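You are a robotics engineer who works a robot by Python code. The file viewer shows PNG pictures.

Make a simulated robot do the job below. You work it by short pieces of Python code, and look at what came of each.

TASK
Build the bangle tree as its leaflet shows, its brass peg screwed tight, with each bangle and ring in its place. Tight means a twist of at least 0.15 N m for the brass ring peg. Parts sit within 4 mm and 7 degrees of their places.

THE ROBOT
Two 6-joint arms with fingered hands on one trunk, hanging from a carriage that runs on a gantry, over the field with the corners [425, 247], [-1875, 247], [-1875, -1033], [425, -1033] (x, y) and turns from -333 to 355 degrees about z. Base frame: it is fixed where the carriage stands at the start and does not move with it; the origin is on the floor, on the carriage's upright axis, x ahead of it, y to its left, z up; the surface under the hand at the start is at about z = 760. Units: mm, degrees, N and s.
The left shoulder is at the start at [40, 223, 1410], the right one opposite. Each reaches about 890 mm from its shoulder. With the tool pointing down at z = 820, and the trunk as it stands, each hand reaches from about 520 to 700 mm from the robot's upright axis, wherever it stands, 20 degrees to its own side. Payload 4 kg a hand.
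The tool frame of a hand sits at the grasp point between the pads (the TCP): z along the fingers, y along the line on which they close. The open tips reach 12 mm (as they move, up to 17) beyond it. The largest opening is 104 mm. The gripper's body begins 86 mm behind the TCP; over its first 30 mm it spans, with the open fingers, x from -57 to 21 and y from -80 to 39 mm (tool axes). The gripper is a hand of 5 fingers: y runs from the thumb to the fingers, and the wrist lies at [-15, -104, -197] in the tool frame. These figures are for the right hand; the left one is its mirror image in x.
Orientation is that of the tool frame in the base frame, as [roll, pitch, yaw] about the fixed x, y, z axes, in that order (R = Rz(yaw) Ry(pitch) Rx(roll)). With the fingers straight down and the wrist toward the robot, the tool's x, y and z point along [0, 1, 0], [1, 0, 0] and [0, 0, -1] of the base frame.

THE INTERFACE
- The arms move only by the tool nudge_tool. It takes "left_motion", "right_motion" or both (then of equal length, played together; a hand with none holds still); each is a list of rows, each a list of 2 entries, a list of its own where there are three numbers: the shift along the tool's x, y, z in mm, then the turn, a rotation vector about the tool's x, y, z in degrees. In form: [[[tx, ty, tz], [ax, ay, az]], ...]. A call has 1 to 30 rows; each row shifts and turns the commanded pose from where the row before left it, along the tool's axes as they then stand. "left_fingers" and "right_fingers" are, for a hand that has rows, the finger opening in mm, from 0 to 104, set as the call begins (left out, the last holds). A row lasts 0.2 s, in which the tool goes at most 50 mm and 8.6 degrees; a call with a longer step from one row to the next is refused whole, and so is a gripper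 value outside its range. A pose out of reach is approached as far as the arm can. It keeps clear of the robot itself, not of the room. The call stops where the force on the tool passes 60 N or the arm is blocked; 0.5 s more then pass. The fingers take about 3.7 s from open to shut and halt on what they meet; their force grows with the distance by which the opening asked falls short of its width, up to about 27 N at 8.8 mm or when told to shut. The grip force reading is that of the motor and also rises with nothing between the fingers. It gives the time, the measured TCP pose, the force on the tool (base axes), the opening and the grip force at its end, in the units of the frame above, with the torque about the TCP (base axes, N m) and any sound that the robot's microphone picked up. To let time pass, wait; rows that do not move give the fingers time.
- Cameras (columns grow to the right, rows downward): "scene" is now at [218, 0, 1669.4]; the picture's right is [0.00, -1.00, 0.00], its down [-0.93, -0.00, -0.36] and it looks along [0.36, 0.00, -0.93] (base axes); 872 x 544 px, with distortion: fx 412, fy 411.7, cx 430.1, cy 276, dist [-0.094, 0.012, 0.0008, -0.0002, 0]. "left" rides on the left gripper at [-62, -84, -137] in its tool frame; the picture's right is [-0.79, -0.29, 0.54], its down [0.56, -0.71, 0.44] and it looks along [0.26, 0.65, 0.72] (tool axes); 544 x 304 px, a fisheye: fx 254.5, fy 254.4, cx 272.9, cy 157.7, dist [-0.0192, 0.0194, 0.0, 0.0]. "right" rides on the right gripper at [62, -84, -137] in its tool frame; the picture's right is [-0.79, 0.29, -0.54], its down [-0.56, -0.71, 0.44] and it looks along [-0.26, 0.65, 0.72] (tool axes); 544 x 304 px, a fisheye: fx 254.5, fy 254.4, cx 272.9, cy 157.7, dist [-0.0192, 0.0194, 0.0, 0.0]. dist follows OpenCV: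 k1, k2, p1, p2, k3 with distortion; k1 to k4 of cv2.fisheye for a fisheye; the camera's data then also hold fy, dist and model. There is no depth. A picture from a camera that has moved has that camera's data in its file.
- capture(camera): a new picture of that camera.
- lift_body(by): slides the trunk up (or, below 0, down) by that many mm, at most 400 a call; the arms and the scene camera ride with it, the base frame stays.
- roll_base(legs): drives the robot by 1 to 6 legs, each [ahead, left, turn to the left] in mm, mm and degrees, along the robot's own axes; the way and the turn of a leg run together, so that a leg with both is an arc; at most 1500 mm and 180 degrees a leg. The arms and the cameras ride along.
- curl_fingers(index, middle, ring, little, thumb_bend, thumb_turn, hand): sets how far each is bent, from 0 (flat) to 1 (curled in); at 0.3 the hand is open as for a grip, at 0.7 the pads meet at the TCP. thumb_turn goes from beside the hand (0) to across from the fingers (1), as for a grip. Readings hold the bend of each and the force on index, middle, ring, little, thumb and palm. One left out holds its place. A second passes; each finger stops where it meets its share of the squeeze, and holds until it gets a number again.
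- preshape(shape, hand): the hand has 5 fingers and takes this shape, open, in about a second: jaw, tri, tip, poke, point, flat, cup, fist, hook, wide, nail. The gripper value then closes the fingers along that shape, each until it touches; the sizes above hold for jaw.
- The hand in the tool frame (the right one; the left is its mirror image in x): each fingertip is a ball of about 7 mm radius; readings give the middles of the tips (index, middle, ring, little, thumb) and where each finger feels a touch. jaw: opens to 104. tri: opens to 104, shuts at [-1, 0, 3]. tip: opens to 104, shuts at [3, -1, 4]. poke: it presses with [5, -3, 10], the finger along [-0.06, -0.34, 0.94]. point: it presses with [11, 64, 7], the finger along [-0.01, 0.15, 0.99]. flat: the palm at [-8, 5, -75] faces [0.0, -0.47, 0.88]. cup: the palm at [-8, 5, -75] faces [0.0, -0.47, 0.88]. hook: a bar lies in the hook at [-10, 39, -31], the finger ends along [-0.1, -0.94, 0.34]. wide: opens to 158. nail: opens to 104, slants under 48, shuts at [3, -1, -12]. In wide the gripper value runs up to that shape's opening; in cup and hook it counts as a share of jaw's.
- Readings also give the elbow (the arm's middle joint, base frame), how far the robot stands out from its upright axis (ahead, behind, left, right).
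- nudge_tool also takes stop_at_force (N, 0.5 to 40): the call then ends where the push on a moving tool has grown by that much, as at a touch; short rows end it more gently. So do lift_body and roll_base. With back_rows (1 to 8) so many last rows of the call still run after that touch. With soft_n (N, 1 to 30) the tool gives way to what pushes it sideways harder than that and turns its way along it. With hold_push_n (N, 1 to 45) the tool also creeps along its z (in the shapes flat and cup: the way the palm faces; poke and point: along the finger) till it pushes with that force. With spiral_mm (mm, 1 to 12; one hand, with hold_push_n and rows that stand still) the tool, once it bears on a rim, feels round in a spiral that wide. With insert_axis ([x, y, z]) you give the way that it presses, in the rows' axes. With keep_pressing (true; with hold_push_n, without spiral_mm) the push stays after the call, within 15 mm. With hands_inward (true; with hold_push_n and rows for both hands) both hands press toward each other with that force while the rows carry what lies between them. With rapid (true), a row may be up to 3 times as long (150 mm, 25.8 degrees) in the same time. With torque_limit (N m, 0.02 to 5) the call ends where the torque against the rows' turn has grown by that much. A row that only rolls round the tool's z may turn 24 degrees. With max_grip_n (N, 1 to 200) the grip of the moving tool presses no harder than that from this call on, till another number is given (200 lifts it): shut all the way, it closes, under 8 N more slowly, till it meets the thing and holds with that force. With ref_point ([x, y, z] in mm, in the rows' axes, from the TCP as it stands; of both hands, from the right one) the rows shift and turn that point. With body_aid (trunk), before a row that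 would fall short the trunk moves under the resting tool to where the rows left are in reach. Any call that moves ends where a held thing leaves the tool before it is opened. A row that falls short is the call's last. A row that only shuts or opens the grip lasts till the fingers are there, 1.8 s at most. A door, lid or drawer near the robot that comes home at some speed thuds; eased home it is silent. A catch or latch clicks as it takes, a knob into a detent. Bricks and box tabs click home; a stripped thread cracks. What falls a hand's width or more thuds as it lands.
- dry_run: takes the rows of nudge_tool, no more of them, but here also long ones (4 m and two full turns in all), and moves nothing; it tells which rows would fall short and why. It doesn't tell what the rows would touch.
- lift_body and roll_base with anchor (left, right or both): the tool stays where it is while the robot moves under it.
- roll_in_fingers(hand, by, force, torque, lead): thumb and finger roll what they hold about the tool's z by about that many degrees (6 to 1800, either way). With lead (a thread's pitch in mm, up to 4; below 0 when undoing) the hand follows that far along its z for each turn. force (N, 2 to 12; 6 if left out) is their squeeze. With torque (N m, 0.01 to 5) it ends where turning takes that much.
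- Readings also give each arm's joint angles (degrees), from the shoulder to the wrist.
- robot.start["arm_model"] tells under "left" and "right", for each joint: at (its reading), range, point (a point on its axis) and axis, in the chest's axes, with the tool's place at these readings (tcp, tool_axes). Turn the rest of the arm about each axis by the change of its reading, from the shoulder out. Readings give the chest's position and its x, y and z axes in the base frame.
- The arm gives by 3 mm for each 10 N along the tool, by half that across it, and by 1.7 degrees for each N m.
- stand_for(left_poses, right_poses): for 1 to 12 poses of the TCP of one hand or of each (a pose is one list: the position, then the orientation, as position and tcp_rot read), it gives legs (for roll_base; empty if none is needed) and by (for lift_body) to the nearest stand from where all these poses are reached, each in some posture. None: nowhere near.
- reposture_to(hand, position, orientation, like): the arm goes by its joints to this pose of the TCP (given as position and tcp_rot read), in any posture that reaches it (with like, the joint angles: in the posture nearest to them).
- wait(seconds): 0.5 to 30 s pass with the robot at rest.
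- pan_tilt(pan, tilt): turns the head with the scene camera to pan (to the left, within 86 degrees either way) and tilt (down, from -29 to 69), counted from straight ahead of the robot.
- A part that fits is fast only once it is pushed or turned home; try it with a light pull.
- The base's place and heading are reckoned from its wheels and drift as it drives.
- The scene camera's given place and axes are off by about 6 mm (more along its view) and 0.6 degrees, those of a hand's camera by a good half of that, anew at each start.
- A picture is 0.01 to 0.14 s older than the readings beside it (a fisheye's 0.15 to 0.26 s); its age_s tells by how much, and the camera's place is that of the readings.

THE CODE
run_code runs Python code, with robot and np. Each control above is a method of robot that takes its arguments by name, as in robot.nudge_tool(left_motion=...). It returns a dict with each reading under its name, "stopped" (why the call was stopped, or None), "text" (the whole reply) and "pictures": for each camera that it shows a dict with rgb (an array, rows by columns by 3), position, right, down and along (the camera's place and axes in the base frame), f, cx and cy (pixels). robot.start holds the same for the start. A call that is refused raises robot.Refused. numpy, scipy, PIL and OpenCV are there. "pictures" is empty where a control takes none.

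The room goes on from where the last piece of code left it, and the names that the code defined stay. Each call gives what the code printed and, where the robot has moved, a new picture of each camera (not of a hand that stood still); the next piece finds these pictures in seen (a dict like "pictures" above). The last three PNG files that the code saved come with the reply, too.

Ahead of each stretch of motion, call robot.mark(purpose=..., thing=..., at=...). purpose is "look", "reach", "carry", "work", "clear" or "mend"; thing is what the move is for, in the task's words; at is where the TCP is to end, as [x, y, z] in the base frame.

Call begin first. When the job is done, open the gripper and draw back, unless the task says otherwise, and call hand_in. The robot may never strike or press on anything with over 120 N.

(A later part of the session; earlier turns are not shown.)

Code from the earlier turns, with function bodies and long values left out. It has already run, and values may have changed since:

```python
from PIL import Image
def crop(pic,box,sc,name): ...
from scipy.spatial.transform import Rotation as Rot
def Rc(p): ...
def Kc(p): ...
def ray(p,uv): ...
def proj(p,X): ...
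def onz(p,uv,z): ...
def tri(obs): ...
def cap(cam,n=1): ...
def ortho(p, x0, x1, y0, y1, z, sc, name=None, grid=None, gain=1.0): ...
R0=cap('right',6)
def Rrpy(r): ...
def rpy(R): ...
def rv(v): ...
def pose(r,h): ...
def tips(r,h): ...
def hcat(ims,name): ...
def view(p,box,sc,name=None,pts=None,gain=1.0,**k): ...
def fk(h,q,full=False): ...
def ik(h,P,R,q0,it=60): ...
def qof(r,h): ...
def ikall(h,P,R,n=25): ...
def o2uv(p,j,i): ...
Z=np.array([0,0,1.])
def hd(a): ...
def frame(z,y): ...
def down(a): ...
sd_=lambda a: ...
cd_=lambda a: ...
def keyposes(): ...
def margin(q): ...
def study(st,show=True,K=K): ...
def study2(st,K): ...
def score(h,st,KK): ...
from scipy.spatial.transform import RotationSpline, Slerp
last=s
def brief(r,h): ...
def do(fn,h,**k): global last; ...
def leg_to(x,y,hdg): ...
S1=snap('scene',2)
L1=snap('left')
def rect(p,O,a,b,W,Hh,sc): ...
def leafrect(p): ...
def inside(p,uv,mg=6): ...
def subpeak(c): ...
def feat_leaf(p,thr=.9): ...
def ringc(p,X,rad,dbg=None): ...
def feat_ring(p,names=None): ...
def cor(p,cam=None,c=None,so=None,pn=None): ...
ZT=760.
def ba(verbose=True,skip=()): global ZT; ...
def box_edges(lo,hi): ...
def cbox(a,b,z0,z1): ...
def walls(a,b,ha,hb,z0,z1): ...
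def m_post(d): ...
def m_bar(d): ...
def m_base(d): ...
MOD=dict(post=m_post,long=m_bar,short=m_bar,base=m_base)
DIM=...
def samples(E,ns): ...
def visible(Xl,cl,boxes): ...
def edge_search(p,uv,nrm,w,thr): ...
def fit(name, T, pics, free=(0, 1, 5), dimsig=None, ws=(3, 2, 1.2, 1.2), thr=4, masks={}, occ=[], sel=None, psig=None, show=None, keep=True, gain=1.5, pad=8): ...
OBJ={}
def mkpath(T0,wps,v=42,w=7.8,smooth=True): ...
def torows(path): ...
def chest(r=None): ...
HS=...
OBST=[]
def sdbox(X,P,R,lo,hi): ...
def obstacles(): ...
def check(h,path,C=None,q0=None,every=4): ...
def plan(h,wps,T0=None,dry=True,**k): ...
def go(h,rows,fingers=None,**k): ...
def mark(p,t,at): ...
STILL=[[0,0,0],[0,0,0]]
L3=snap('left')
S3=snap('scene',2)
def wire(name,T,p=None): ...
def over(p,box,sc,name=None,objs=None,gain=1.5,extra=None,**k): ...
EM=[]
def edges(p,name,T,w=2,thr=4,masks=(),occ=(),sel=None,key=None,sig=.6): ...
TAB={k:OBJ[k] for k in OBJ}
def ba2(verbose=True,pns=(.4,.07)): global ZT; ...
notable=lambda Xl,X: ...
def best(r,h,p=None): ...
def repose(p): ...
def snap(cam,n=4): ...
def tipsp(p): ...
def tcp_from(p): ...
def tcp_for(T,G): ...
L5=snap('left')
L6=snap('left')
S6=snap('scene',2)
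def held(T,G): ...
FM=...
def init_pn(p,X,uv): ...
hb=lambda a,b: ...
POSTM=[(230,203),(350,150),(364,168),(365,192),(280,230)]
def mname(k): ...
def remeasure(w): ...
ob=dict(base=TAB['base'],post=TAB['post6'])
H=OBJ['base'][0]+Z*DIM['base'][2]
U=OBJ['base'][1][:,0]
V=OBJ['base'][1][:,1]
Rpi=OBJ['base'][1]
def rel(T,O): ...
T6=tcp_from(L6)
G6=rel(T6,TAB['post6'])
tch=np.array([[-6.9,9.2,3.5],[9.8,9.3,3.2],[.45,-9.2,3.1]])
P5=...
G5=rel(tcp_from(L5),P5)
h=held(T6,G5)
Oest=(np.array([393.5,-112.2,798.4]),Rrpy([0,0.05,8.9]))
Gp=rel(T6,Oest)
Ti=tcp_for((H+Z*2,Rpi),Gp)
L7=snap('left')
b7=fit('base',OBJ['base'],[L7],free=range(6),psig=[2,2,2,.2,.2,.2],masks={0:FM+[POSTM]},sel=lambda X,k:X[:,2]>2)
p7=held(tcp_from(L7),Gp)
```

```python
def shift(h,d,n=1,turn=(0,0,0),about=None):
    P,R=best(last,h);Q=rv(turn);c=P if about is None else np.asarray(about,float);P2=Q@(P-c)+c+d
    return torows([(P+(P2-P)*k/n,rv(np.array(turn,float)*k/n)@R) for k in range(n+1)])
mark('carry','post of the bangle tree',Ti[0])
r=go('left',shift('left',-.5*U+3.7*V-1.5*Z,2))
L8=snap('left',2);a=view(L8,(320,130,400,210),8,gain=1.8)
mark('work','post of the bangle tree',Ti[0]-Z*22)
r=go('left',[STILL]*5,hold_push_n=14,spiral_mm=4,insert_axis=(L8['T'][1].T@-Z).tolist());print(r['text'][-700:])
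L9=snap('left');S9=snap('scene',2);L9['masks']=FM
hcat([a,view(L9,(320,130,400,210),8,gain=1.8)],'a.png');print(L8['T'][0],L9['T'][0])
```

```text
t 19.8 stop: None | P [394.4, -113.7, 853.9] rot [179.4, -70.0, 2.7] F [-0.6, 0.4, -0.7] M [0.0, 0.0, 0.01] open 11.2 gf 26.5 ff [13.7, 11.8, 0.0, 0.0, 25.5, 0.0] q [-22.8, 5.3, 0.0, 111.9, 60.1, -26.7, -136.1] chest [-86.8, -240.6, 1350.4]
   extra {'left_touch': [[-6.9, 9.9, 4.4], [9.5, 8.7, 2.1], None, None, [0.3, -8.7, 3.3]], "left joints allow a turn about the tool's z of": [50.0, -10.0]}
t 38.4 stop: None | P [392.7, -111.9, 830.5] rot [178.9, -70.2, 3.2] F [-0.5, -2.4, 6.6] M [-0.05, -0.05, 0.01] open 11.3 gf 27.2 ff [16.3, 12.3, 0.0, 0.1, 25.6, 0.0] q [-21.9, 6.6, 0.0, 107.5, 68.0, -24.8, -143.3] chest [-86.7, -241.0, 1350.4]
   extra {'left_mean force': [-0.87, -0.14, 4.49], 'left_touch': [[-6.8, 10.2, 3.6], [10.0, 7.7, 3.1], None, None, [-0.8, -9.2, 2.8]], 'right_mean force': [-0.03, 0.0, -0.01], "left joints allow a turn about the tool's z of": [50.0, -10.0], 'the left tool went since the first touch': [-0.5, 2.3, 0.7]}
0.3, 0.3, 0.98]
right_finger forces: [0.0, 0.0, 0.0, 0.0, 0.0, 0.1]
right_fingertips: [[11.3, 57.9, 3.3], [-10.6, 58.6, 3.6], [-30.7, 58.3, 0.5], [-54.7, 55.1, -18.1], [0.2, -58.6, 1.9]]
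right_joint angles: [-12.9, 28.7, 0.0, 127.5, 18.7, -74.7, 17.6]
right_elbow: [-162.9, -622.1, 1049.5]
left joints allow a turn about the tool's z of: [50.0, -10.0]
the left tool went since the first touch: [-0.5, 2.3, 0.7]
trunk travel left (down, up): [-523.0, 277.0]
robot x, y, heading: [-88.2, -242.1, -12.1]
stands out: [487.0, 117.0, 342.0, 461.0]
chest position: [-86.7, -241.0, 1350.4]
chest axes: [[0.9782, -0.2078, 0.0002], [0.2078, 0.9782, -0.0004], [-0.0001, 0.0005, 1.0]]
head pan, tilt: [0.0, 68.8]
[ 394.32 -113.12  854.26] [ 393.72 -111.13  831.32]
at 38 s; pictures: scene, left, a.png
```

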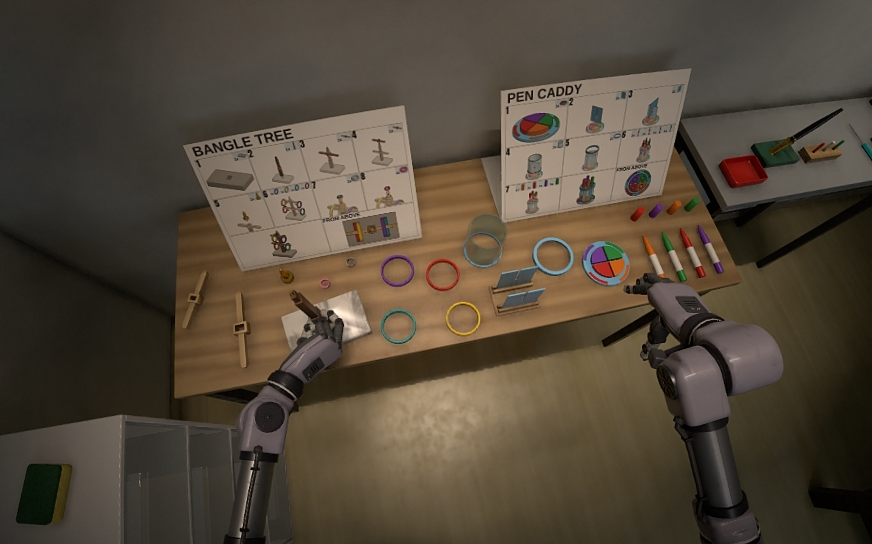

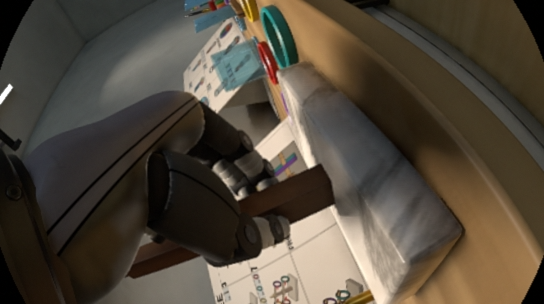

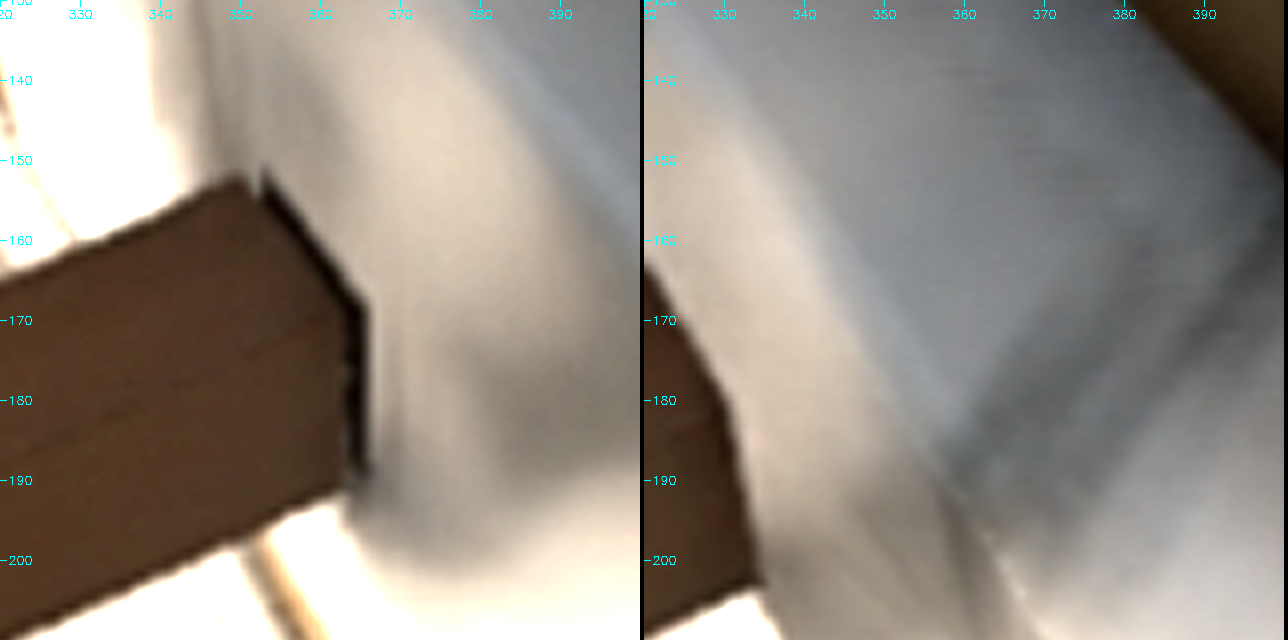

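```python
def m_sock(d): return box_edges(*cbox(d[3],d[4],d[5],d[2])),walls(d[0],d[1],d[3],d[4],0,d[2])
MOD['sock']=m_sock
for ps in ([R0],[L1],[S1],[S3]):
    DIM['sock']=np.r_[DIM['base'],4];fit('sock',OBJ['base'],ps,free=(0,1),dimsig=[0,0,0,0,0,4],ws=(1.5,1.2,1))
b9=fit('base',OBJ['base'],[L9],free=range(6),psig=[2,2,2,.2,.2,.2],masks={0:FM+[POSTM]},sel=lambda X,k:(X[:,2]>2)&(np.abs(X[:,:2]).max(1)>20))
p9=held(tcp_from(L9),Gp);print(rel(b9,p9)[0],rpy(rel(b9,p9)[1]))
fit('base',OBJ['base'],[S9],masks={0:S6['masks']},sel=lambda X,k:(X[:,2]>25)&(np.abs(X[:,:2]).max(1)>20));fit('base',OBJ['base'],[S6],masks={0:S6['masks']},sel=lambda X,k:(X[:,2]>25)&(np.abs(X[:,:2]).max(1)>20))
hcat([view(R0,(35,140,70,180),14),view(L1,(515,235,544,275),14),view(S3,(310,305,345,345),14)],'a.png')
over(L9,(220,40,520,300),4,'b.png',dict(base=b9,post=p9),ticks=20,gain=1.5);
```

```text
sock P [ 396.03 -114.36  760.57] rpy [-0.    0.   10.13] dims [ 98.66 168.85  26.11  25.47  18.5    4.79] n [65] med 0.09 sd [0.16 0.11]
sock P [ 395.92 -114.44  760.57] rpy [-0.    0.   10.13] dims [ 98.66 168.85  26.11  25.47  18.5    5.14] n [25] med 0.05 sd [0.15 0.12]
sock P [ 394.76 -114.48  760.57] rpy [-0.    0.   10.13] dims [ 98.66 168.85  26.11  25.47  18.5    2.03] n [64] med 0.13 sd [0.28 0.16]
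sock P [ 397.34 -114.01  760.57] rpy [-0.    0.   10.13] dims [ 98.66 168.85  26.11  25.47  18.5    2.77] n [59] med 0.1 sd [0.24 0.14]
base P [ 394.88 -114.53  762.09] rpy [-0.3  -0.26 10.34] dims [ 98.66 168.85  26.11  25.47  18.5 ] n [101] med 0.26 sd [0.21 0.09 0.07 0.05 0.07 0.1 ]
[1.22 1.9  4.97] [-0.12 -0.03 -0.75]
base P [ 395.89 -114.23  760.57] rpy [-0.    0.    9.91] dims [ 98.66 168.85  26.11  25.47  18.5 ] n [85] med 0.17 sd [0.16 0.16 0.15]
base P [ 395.88 -114.19  760.57] rpy [-0.    0.    9.93] dims [ 98.66 168.85  26.11  25.47  18.5 ] n [86] med 0.18 sd [0.15 0.16 0.15]
at 38 s; pictures: a.png, b.png
```

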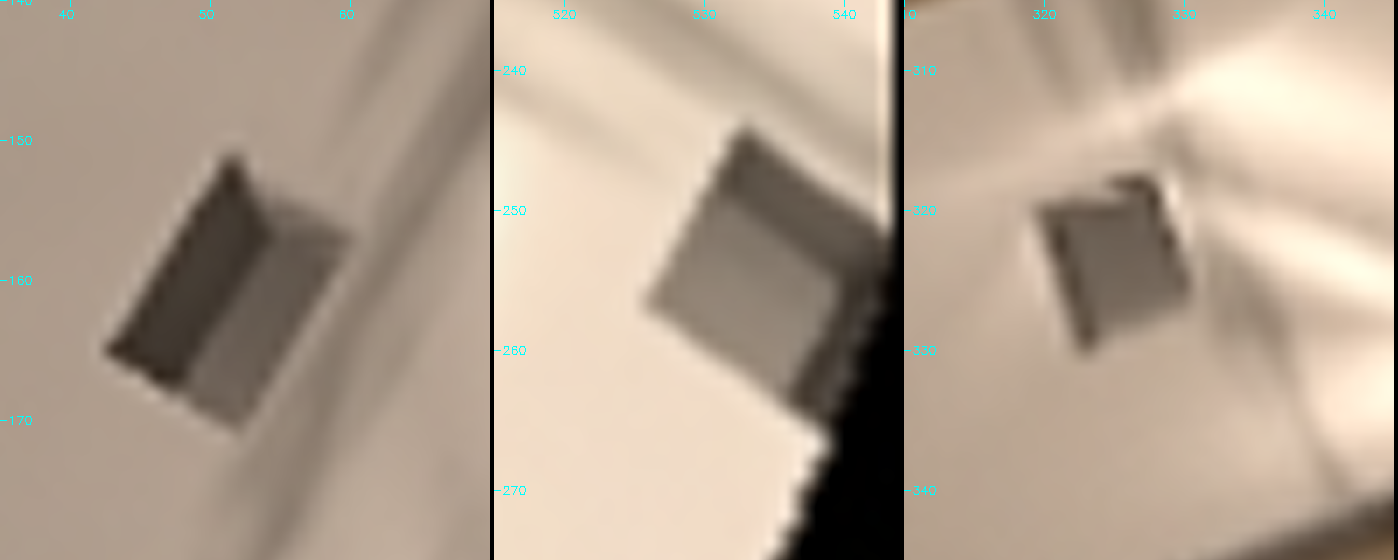

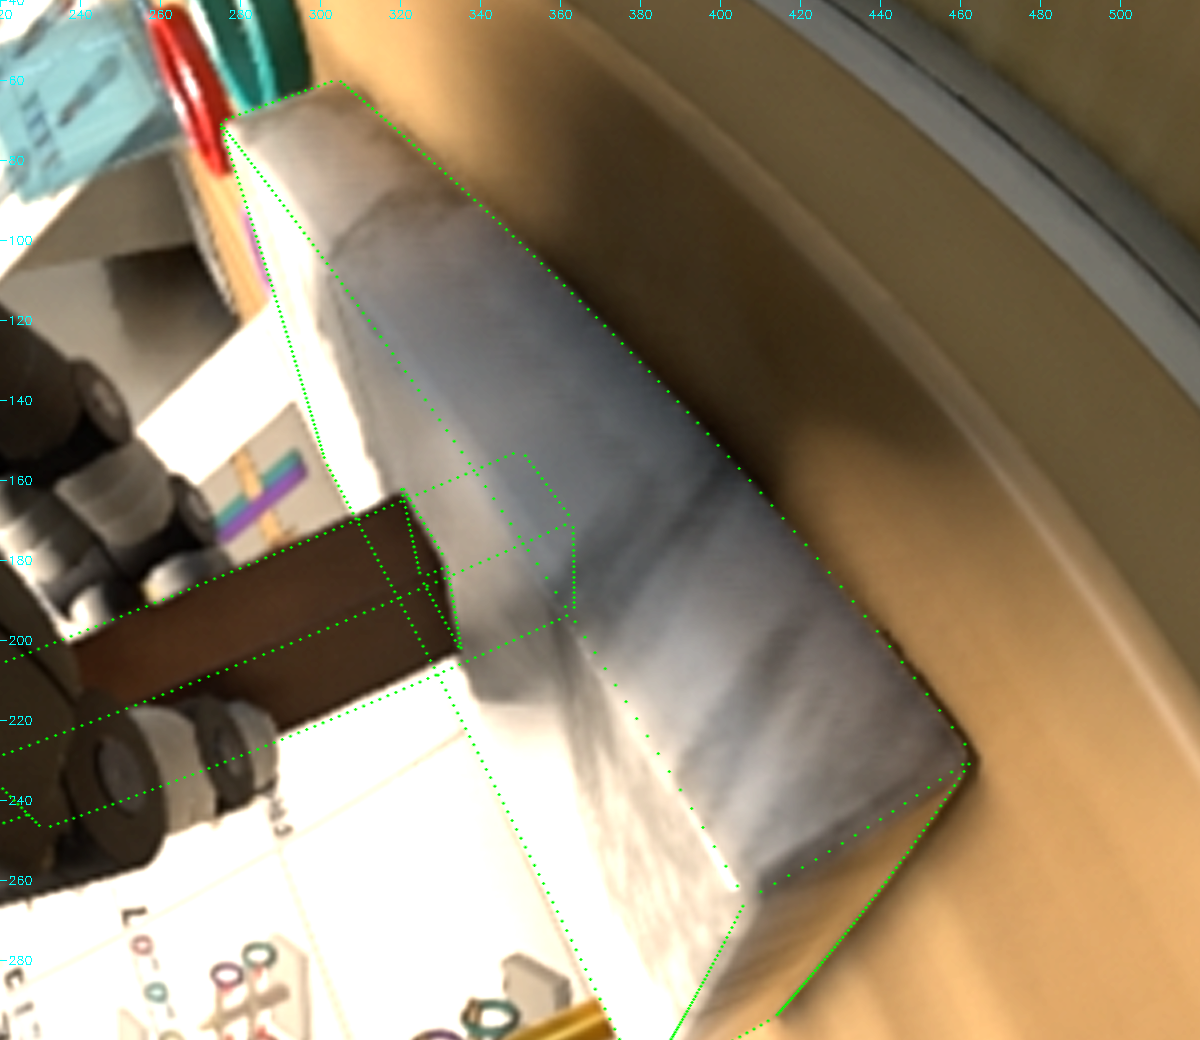

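```python
mark('work','post of the bangle tree',L9['T'][0])
rows=shift('left',-1.2*V,2)+[STILL]*3
r=go('left',rows,hold_push_n=16,insert_axis=(L9['T'][1].T@-Z).tolist());print(best(r,'left')[0])
OBJ['post']=(OBJ['base'][0]+Z*5,Rpi)
OBST[:]=[('post',*OBJ['post'],*cbox(20,15,0,221))]
def bar_grasp(name,off=30,t=12):
    Pb,Rb=OBJ[name];a=-Rb[:,1]   # from the near arm toward the hub
    R=frame(-Z*cd_(t)+a*sd_(t),Rb[:,0]);P=Pb-a*off;P[2]=ZT+13.8;return P,R
Tg=bar_grasp('long');Gl=rel(Tg,OBJ['long']);T0=best(last,'left')
Rm=frame(hd(-20)*sd_(25)-Z*cd_(25),hd(-20))
wps=[(T0[0]-T0[1][:,2]*45,T0[1],15),(np.array([335,-60,880]),Slerp([0,1],Rot.from_matrix([T0[1],Rm]))(.5).as_matrix()),(np.array([350,10,880]),Rm),(Tg[0]+Z*35,Tg[1])]
rows=plan('left',wps,T0=T0,w=8.4)
Tt=tcp_for((OBJ['post'][0]+Z*228,Rpi),Gl)
check('left',mkpath(Tg,[(Tg[0]+Z*40,Tg[1]),(Tt[0]+V*70,Tt[1]),Tt,(Tt[0]-Z*128,Tt[1])]),q0=np.array([-2,2,80,-41,-76,124.]),every=2)
```

```text
t 39.6 stop: None | P [394.2, -113.4, 830.3] rot [179.4, -70.5, 2.9] F [-4.3, -2.8, 15.0] M [-0.08, -0.05, 0.04] open 11.5 gf 27.2 ff [17.4, 12.9, 0.0, 0.0, 27.5, 0.0] q [-21.7, 6.5, 0.0, 107.0, 69.0, -24.5, -144.6] chest [-86.7, -240.8, 1350.4]
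   extra {'left_mean force': [-4.02, -3.03, 15.32], 'left_touch': [[-6.9, 9.3, 2.9], [10.1, 8.1, 2.8], None, None, [1.2, -8.7, 3.6]], 'right_mean force': [-0.19, -0.31, 0.13], "left joints allow a turn about the tool's z of": [50.0, 0.0]}
[ 394.6  -112.66  830.4 ]
rows 29
   0 [ 395. -113.  830.] [ -22.    6.  107.   69.  -25. -145.] err 0.0 dq 0
   4 [ 356. -112.  846.] [ -29.    5.  114.   66.  -24. -141.] err 0.0 dq 3
   8 [339. -73. 872.] [-34.   6. 122.  43. -21. -89.] err 0.0 dq 15
   12 [343. -23. 880.] [-34.  15. 121.  19. -20. -26.] err 0.0 dq 16
   16 [355.  17. 872.] [-32.  18. 115.  -7. -23.  30.] err 0.0 dq 13
   20 [368.  34. 851.] [-25.   7. 108. -37. -39.  68.] err 0.0 dq 7
   24 [382.  51. 830.] [-14.   1.  99. -43. -63.  89.] err 0.0 dq 6
   28 [394.  67. 811.] [ -1.   2.  88. -37. -85. 109.] err 0.0 dq 4
   29 [395.  68. 809.] [ -0.   2.  87. -36. -87. 110.] err 0.0 dq 1
  clear {'table': (63, 0, 0), 'leaf': (184, 29, 11), 'wall': (334, 29, 0), 'base': (45, 0, 10), 'post': (26, 0, 9)}
  dry: every row is in reach
left fingertips at the last pose, as now bent (base frame): [[401.0, 83.0, 802.0], [385.0, 82.0, 800.0], [355.0, 64.0, 864.0], [338.0, 61.0, 866.0], [395.0, 56.0, 803.0]]
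   0 [395.  68. 774.] [  0.   2.  80. -37. -81. 114.] err 0.0 dq 10
   2 [395.  66. 809.] [ -1.   2.  88. -36. -85. 109.] err 0.0 dq 6
   4 [392.  53. 849.] [ -5.   2. 100. -35. -84.  94.] err 0.0 dq 8
   6 [389.  38. 884.] [ -8.   2. 110. -31. -82.  78.] err 0.0 dq 8
   8 [386.  22. 919.] [-10.   4. 119. -23. -82.  63.] err 0.0 dq 7
   10 [383.   7. 954.] [-10.   8. 127. -12. -84.  50.] err 0.0 dq 6
   12 [380.  -8. 989.] [ -9.  14. 134.   1. -88.  41.] err 0.0 dq 7
   14 [ 385.  -52. 1005.] [ -2.   4. 134.  -2. -94.  27.] err 0.0 dq 10
   16 [391. -85. 959.] [ -4.  -7. 127.  -9. -84.  21.] err 0.0 dq 7
   18 [391. -85. 889.] [ -9.  -5. 117.  -8. -70.  24.] err 0.0 dq 6
   19 [391. -85. 879.] [ -9.  -5. 116.  -8. -68.  24.] err 0.0 dq 2
  clear {'table': (40, 0, 11), 'leaf': (171, 0, 0), 'wall': (334, 0, 0), 'base': (46, 0, 11), 'post': (17, 18, 6)}
at 40 s; pictures: scene
```

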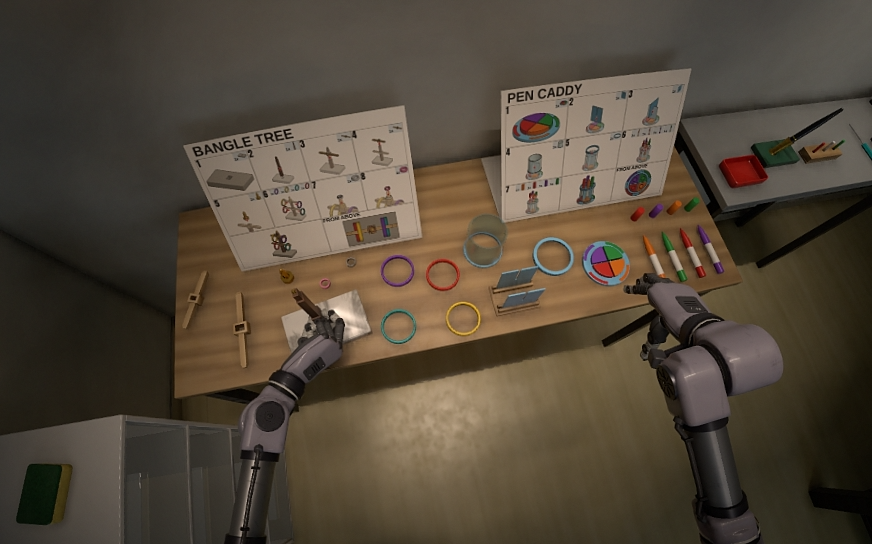

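```python
HS+=[((8,52,-25),11),((-10,52,-25),11),((7,25,4),8),((-10,25,4),8),((0,-27,3),10),((0,-42,-15),11)]
check('left',mkpath(T0,wps,w=8.4),every=50)
mark('clear','post of the bangle tree',wps[0][0])
r=go('left',shift('left',Z*3-U*.5,2)+[STILL]*2,38)
T0=best(last,'left');print(T0[0])
mark('reach','long bar',Tg[0])
r=go('left',torows(mkpath(T0,wps,w=8.4)))
L10=snap('left');S10=snap('scene',2);L10['masks']=L3['masks'];print(Tg[0]+Z*35,L10['T'][0])
over(L10,(150,40,450,304),4,'a.png',ticks=20,gain=1.2);over(S10,(270,260,380,370),8,'b.png',gain=1.2);
```

```text
0 [ 395. -113.  830.] [ -22.    6.  107.   69.  -25. -145.] err 0.0 dq 0
   29 [395.  68. 809.] [ -0.   2.  87. -36. -87. 110.] err 0.0 dq 1
  clear {'table': (35, 29, 15), 'leaf': (163, 28, 14), 'wall': (334, 29, 0), 'base': (29, 0, 14), 'post': (6, 2, 15)}
t 40.9 stop: None | P [394.7, -110.5, 827.4] rot [179.8, -70.1, 2.4] F [0.4, 0.0, -0.3] M [0.02, 0.02, -0.03] open 37.4 gf 0.1 ff [0.0, 0.0, 0.0, 0.0, 0.0, 0.1] q [-21.6, 6.6, 0.0, 106.9, 68.1, -24.8, -143.7] chest [-86.8, -240.6, 1350.3]
   extra {'left_mean force': [-0.18, -0.49, 0.26], 'right_mean force': [0.39, 0.23, -0.39], "left joints allow a turn about the tool's z of": [50.0, -10.0]}
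[ 394.88 -110.25  828.04]
t 47.3 stop: None | P [392.7, 67.1, 808.5] rot [179.9, 11.9, -178.1] F [0.0, -0.1, 0.2] M [-0.02, 0.04, 0.0] open 38.7 gf 0.1 ff [0.0, 0.0, 0.0, 0.1, 0.0, 0.1] q [-0.5, 2.2, 0.0, 87.4, -36.6, -86.6, 110.1] chest [-86.9, -240.6, 1350.4]
   extra {"left joints allow a turn about the tool's z of": [250.0, -60.0]}
[395.18  68.26 809.35] [392.17  67.65 808.52]
at 47 s; pictures: scene, left, a.png, b.png
```

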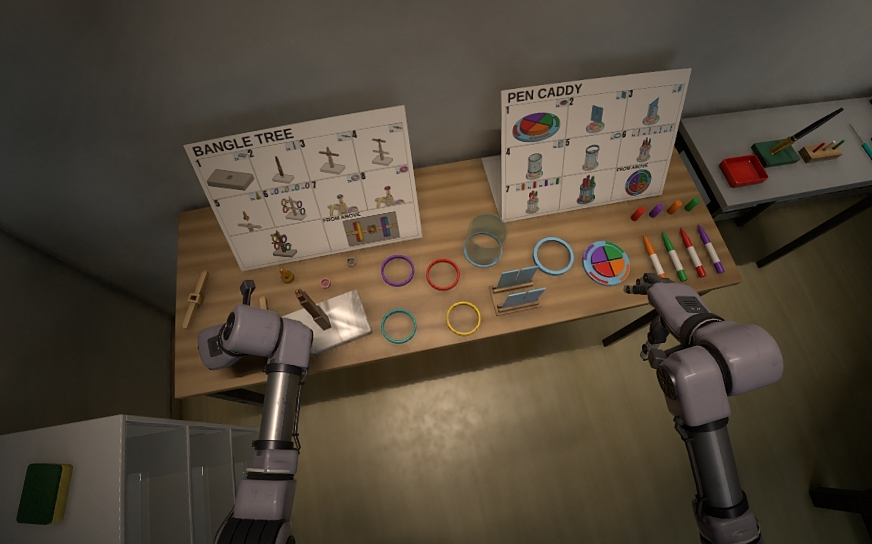

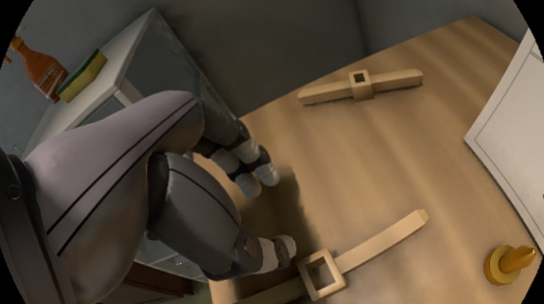

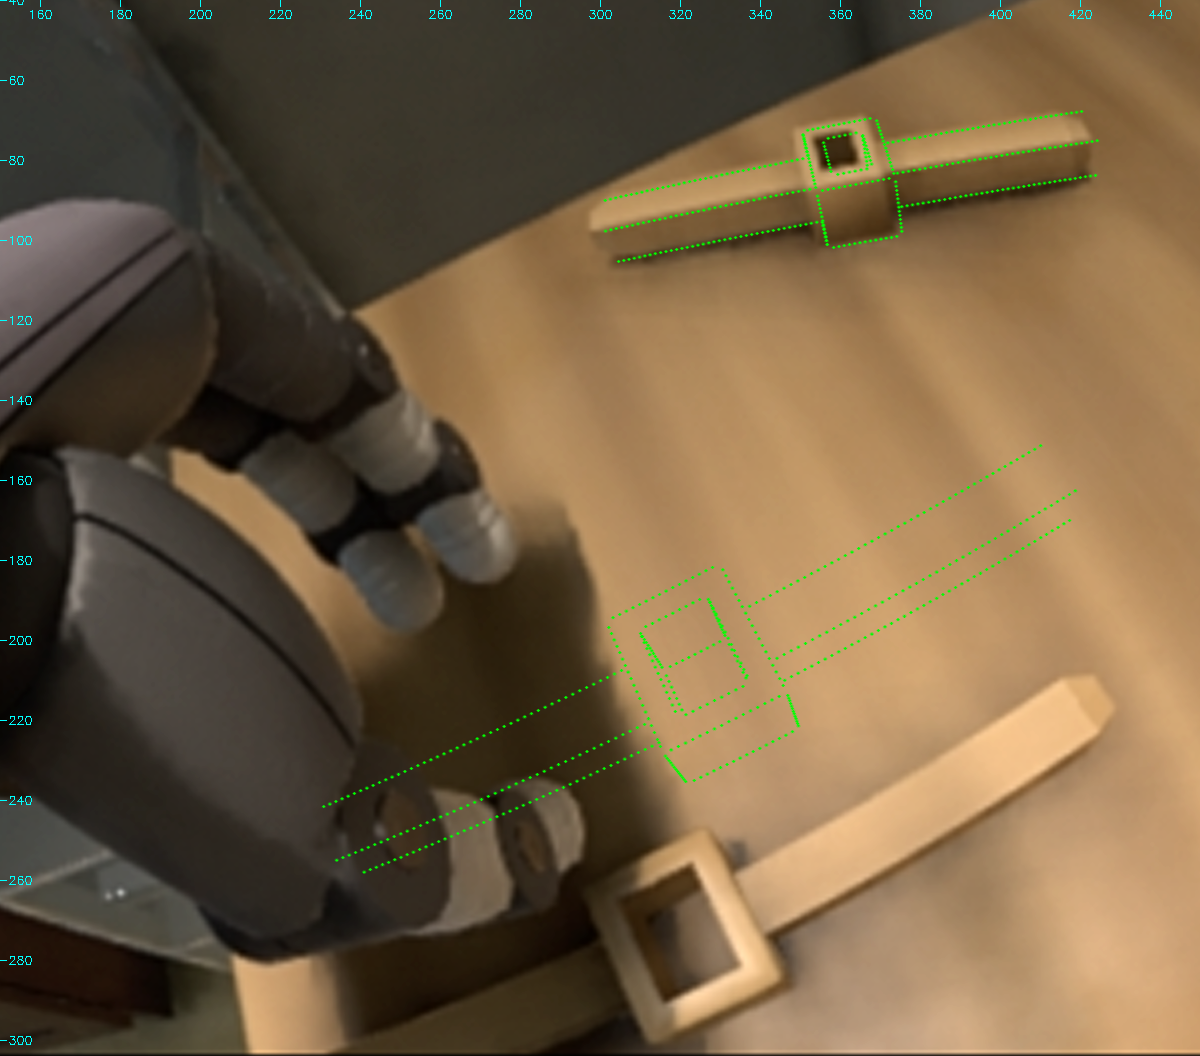

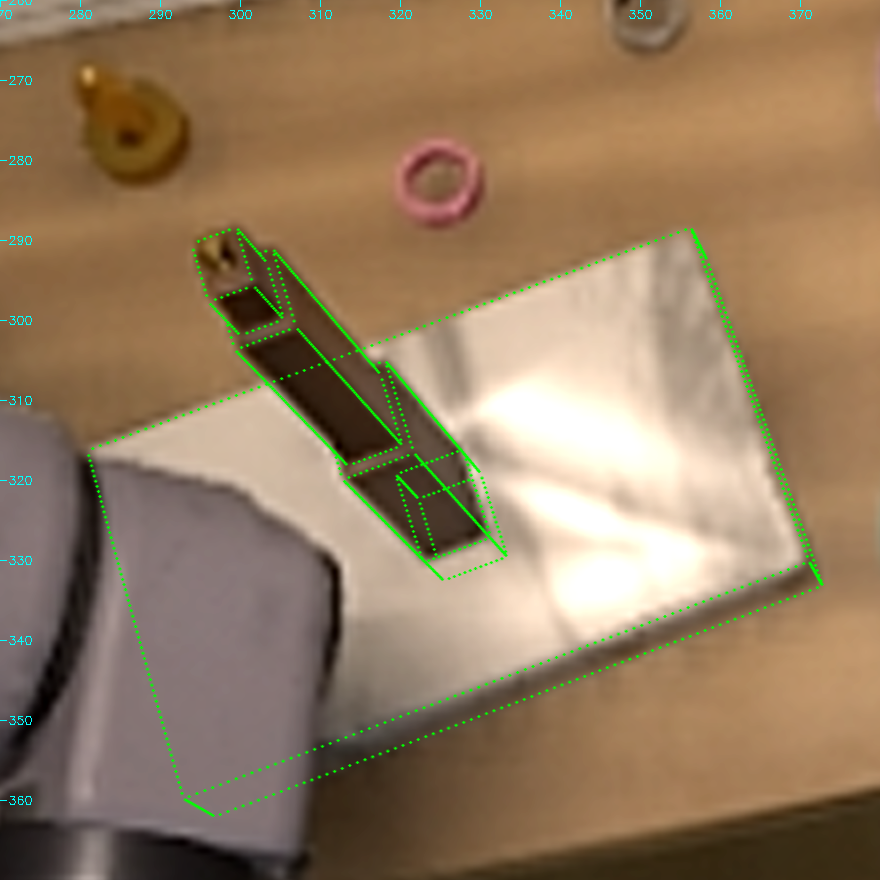

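```python
pc=cor(L10)
c=onz(pc,[(321.5,273)],ZT+20)[0];e=onz(pc,[(419,218)],ZT+16)[0];print(c,e,np.degrees(np.arctan2(*(e-c)[1::-1])))
OBJ['long']=fit('long',(np.r_[c[:2],ZT],rv([0,0,90+np.degrees(np.arctan2(*(e-c)[1::-1]))])),[L10],masks={0:L10['masks']},sel=lambda X,k:X[:,2]>2,show='a.png')
fit('short',OBJ['short'],[L10],sel=lambda X,k:X[:,2]>2)
d=np.abs(S10['f32']-S9['f32']).max(2);Image.fromarray(np.clip(d*5,0,255).astype(np.uint8)).resize((1526,952)).save('b.png')
hcat([view(S9,(170,250,320,390),5),view(S10,(170,250,320,390),5)],'c.png')
```

```text
[406.19  22.14 780.55] [482.46  27.73 776.55] 4.187661290018711
long P [404.95  22.41 760.55] rpy [ 0.   0.  94.4] dims [ 29.72  24.26  20.5   19.88  14.37  12.25  11.47 164.  ] n [224] med 0.12 sd [0.04 0.03 0.04]
short P [511.52 174.07 760.55] rpy [ 0.    0.   69.25] dims [ 24.4   19.94  20.16  14.6   10.48  12.21  11.74 134.  ] n [259] med 0.15 sd [0.06 0.05 0.07]
at 47 s; pictures: a.png, b.png, c.png
```

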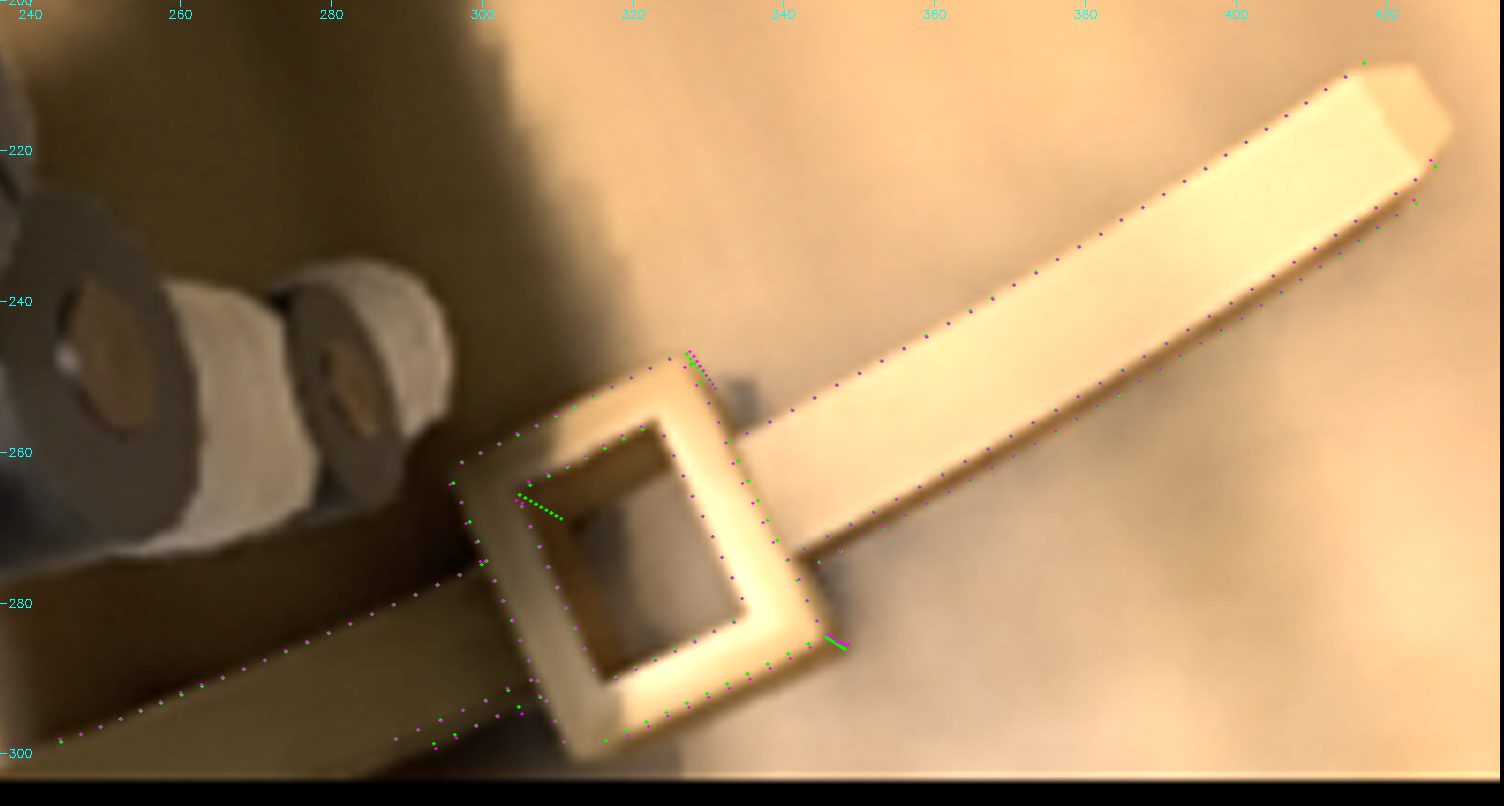

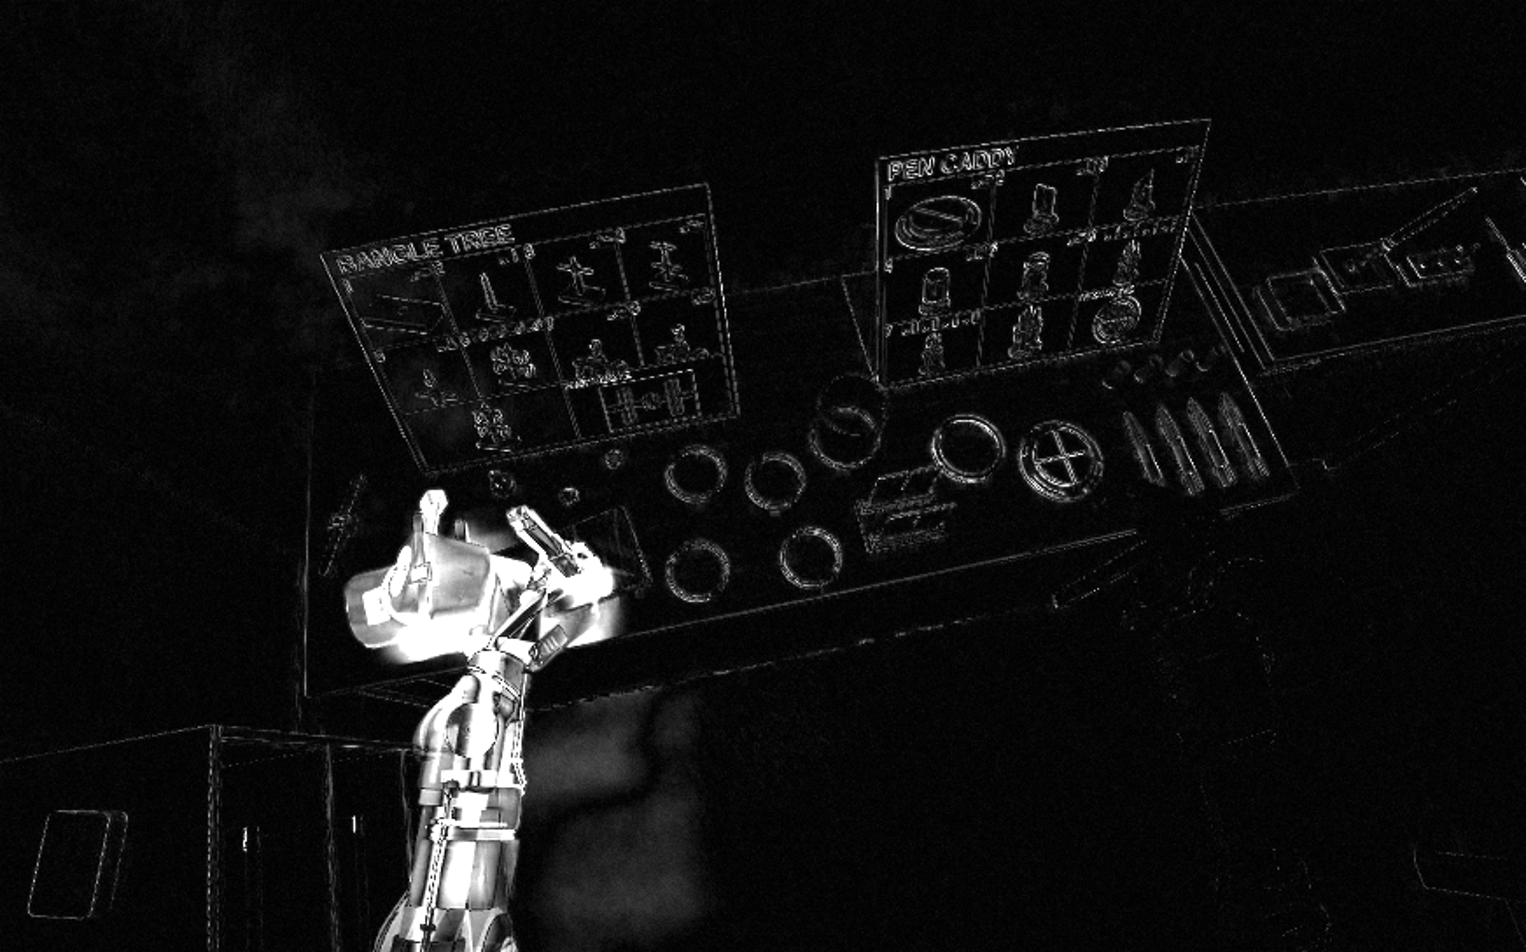

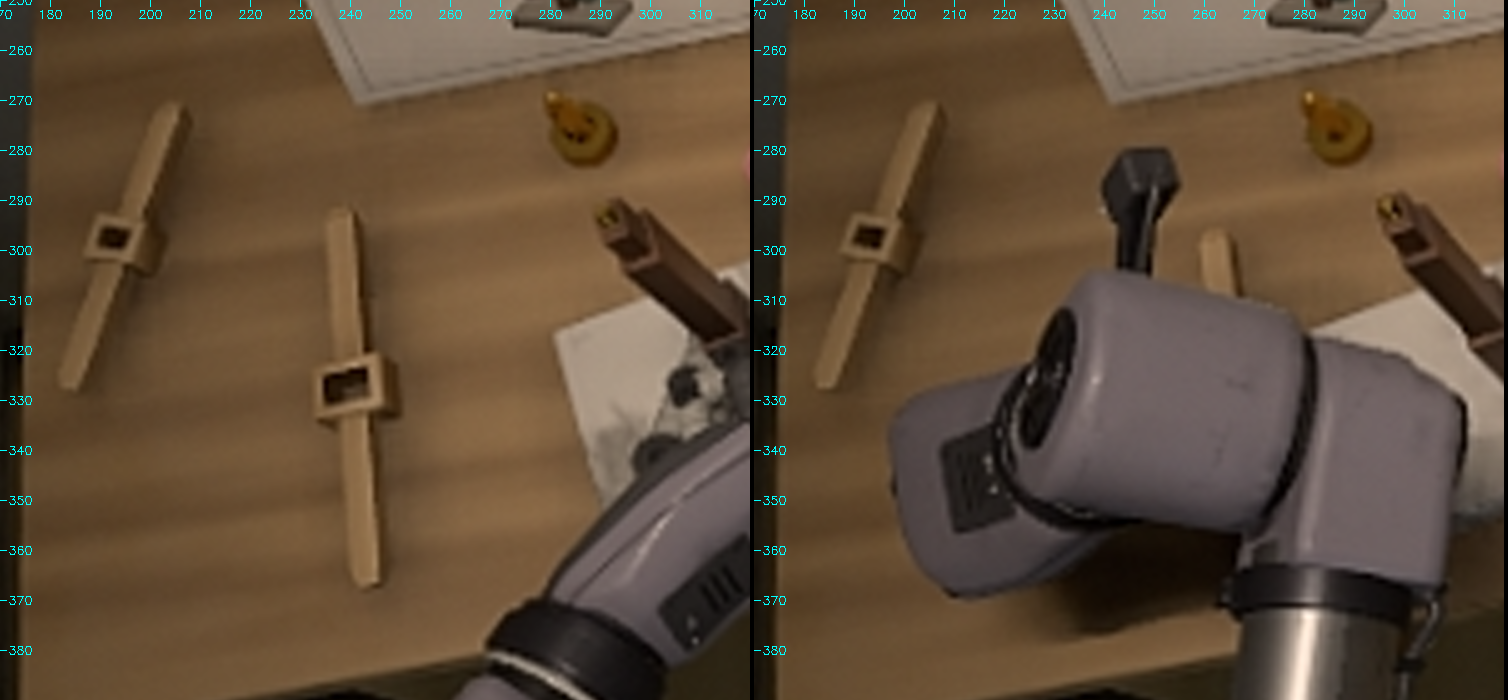

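```python
C,Rb=chest();pts=fk('left',qof(last,'left'),True);print(pts[2]@Rb.T+C,pts[3]@Rb.T)
print(onz(cor(S10),[(240,304),(278,315),(298,320),(311,330),(312,345)],1000))
Tg=bar_grasp('long');Tg=(Tg[0]+Tg[1][:,1]*1.0,Tg[1]);Gl=rel(Tg,OBJ['long']);print(Tg[0])
rows=plan('left',[(Tg[0]+Z*28,Tg[1],20)],T0=L10['T'],dry=False)
check('left',[Tg])
```

```text
[[ -16.1   -99.83 1350.4 ]
 [  -1.43  -30.77 1350.4 ]
 [  27.94  -23.48 1006.33]
 [ 123.23  -42.42  970.78]
 [ 340.55  -38.34  998.58]
 [ 348.59   -4.83  955.75]] [[-0.21 -0.98  0.  ]
 [ 0.98 -0.21 -0.01]
 [-0.21 -0.98 -0.04]
 [-0.98  0.21  0.05]
 [-0.19 -0.76 -0.63]
 [-0.15 -0.61  0.78]]
[[ 387.16  -26.3  1000.  ]
 [ 356.56  -86.36 1000.  ]
 [ 342.13 -117.1  1000.  ]
 [ 322.12 -135.68 1000.  ]
 [ 298.4  -134.78 1000.  ]]
[374.96  21.1  774.35]
rows 5
   0 [392.  68. 809.] [ -1.   2.  87. -37. -87. 110.] err 0.0 dq 0
   4 [376.  25. 803.] [ -1.  -5.  87. -43. -87. 113.] err 0.0 dq 2
   5 [375.  21. 802.] [ -1.  -5.  86. -44. -87. 113.] err 0.0 dq 1
  clear {'table': (28, 5, 15), 'leaf': (166, 0, 14), 'wall': (337, 0, 0), 'base': (19, 5, 16), 'post': (4, 5, 2)}
   0 [375.  21. 774.] [ -1.  -5.  81. -44. -84. 117.] err 0.0 dq 7
  clear {'table': (0, 0, 15), 'leaf': (177, 0, 14), 'wall': (351, 0, 0), 'base': (0, 0, 17), 'post': (4, 0, 2)}
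at 47 s; pictures: none, as the robot has not moved
```

```python
mark('reach','long bar',Tg[0])
r=go('left',rows,26)
L11=snap('left');L11['masks']=FM
OBJ['long']=fit('long',OBJ['long'],[L11],masks={0:L10['masks']+FM},sel=lambda X,k:X[:,2]>2)
Tg=bar_grasp('long');Tg=(Tg[0]+Tg[1][:,1]*1.0,Tg[1]);print(Tg[0],L11['T'][0])
over(L11,(200,120,460,304),5,'a.png',dict(long=OBJ['long']),ticks=20,gain=1.2);
```

```text
t 48.7 stop: None | P [376.5, 20.4, 802.5] rot [-179.9, 11.9, -175.7] F [0.7, -0.2, 0.5] M [0.0, 0.02, -0.02] open 24.5 gf 0.0 ff [0.1, 0.0, 0.1, 0.0, 0.0, 0.1] q [-0.8, -5.1, 0.0, 86.5, -43.7, -87.3, 113.0] chest [-86.7, -240.6, 1350.4]
   extra {"left joints allow a turn about the tool's z of": [250.0, -50.0]}
long P [406.46  23.41 760.55] rpy [ 0.    0.   94.76] dims [ 29.72  24.26  20.5   19.88  14.37  12.25  11.47 164.  ] n [67] med 0.18 sd [0.08 0.16 0.21]
[376.48  21.92 774.35] [375.84  20.67 802.57]
at 49 s; pictures: scene, left, a.png
```

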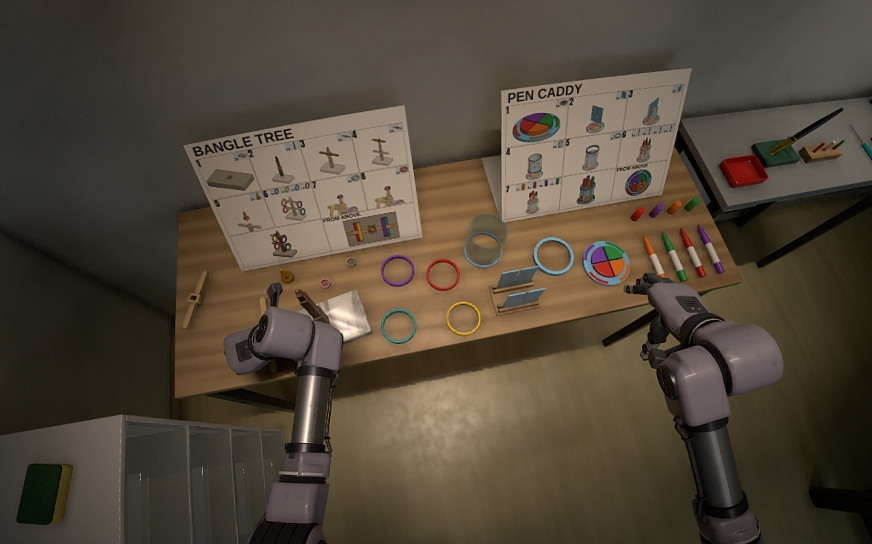

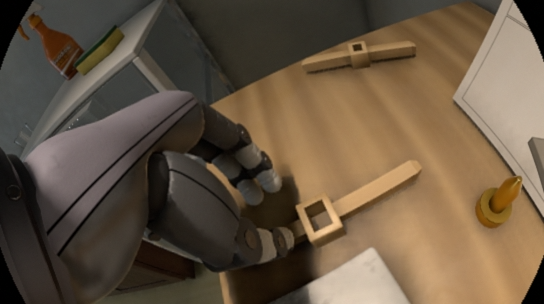

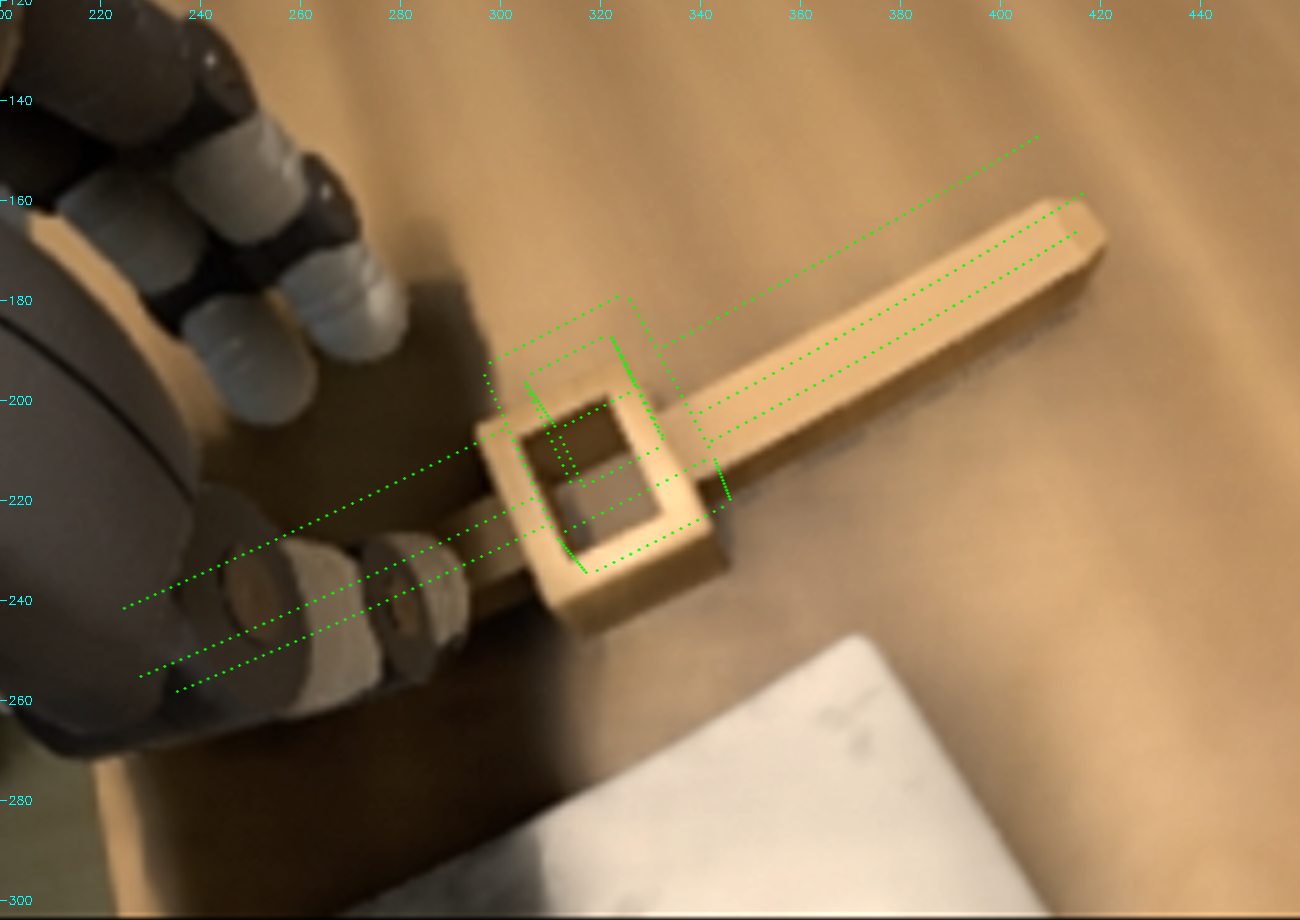

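```python
over(L11,(200,20,520,304),4,'a.png',ticks=20,gain=1.2);
pc=cor(L11);print(pc['position'],cor(L10)['position'],OBJ['long'][1])
c=onz(pc,[(318.3,215)],ZT+20)[0];e=onz(pc,[(412.5,165.5)],ZT+16)[0];print(c,e,np.degrees(np.arctan2(*(e-c)[1::-1])))
```

```text
[418.25 -56.49 944.89] [431.53 -11.65 950.55] [[-0.08 -1.    0.  ]
 [ 1.   -0.08  0.  ]
 [ 0.    0.    1.  ]]
[403.08  14.29 780.55] [481.49  20.42 776.55] 4.4712787804094525
at 49 s; pictures: a.png
```

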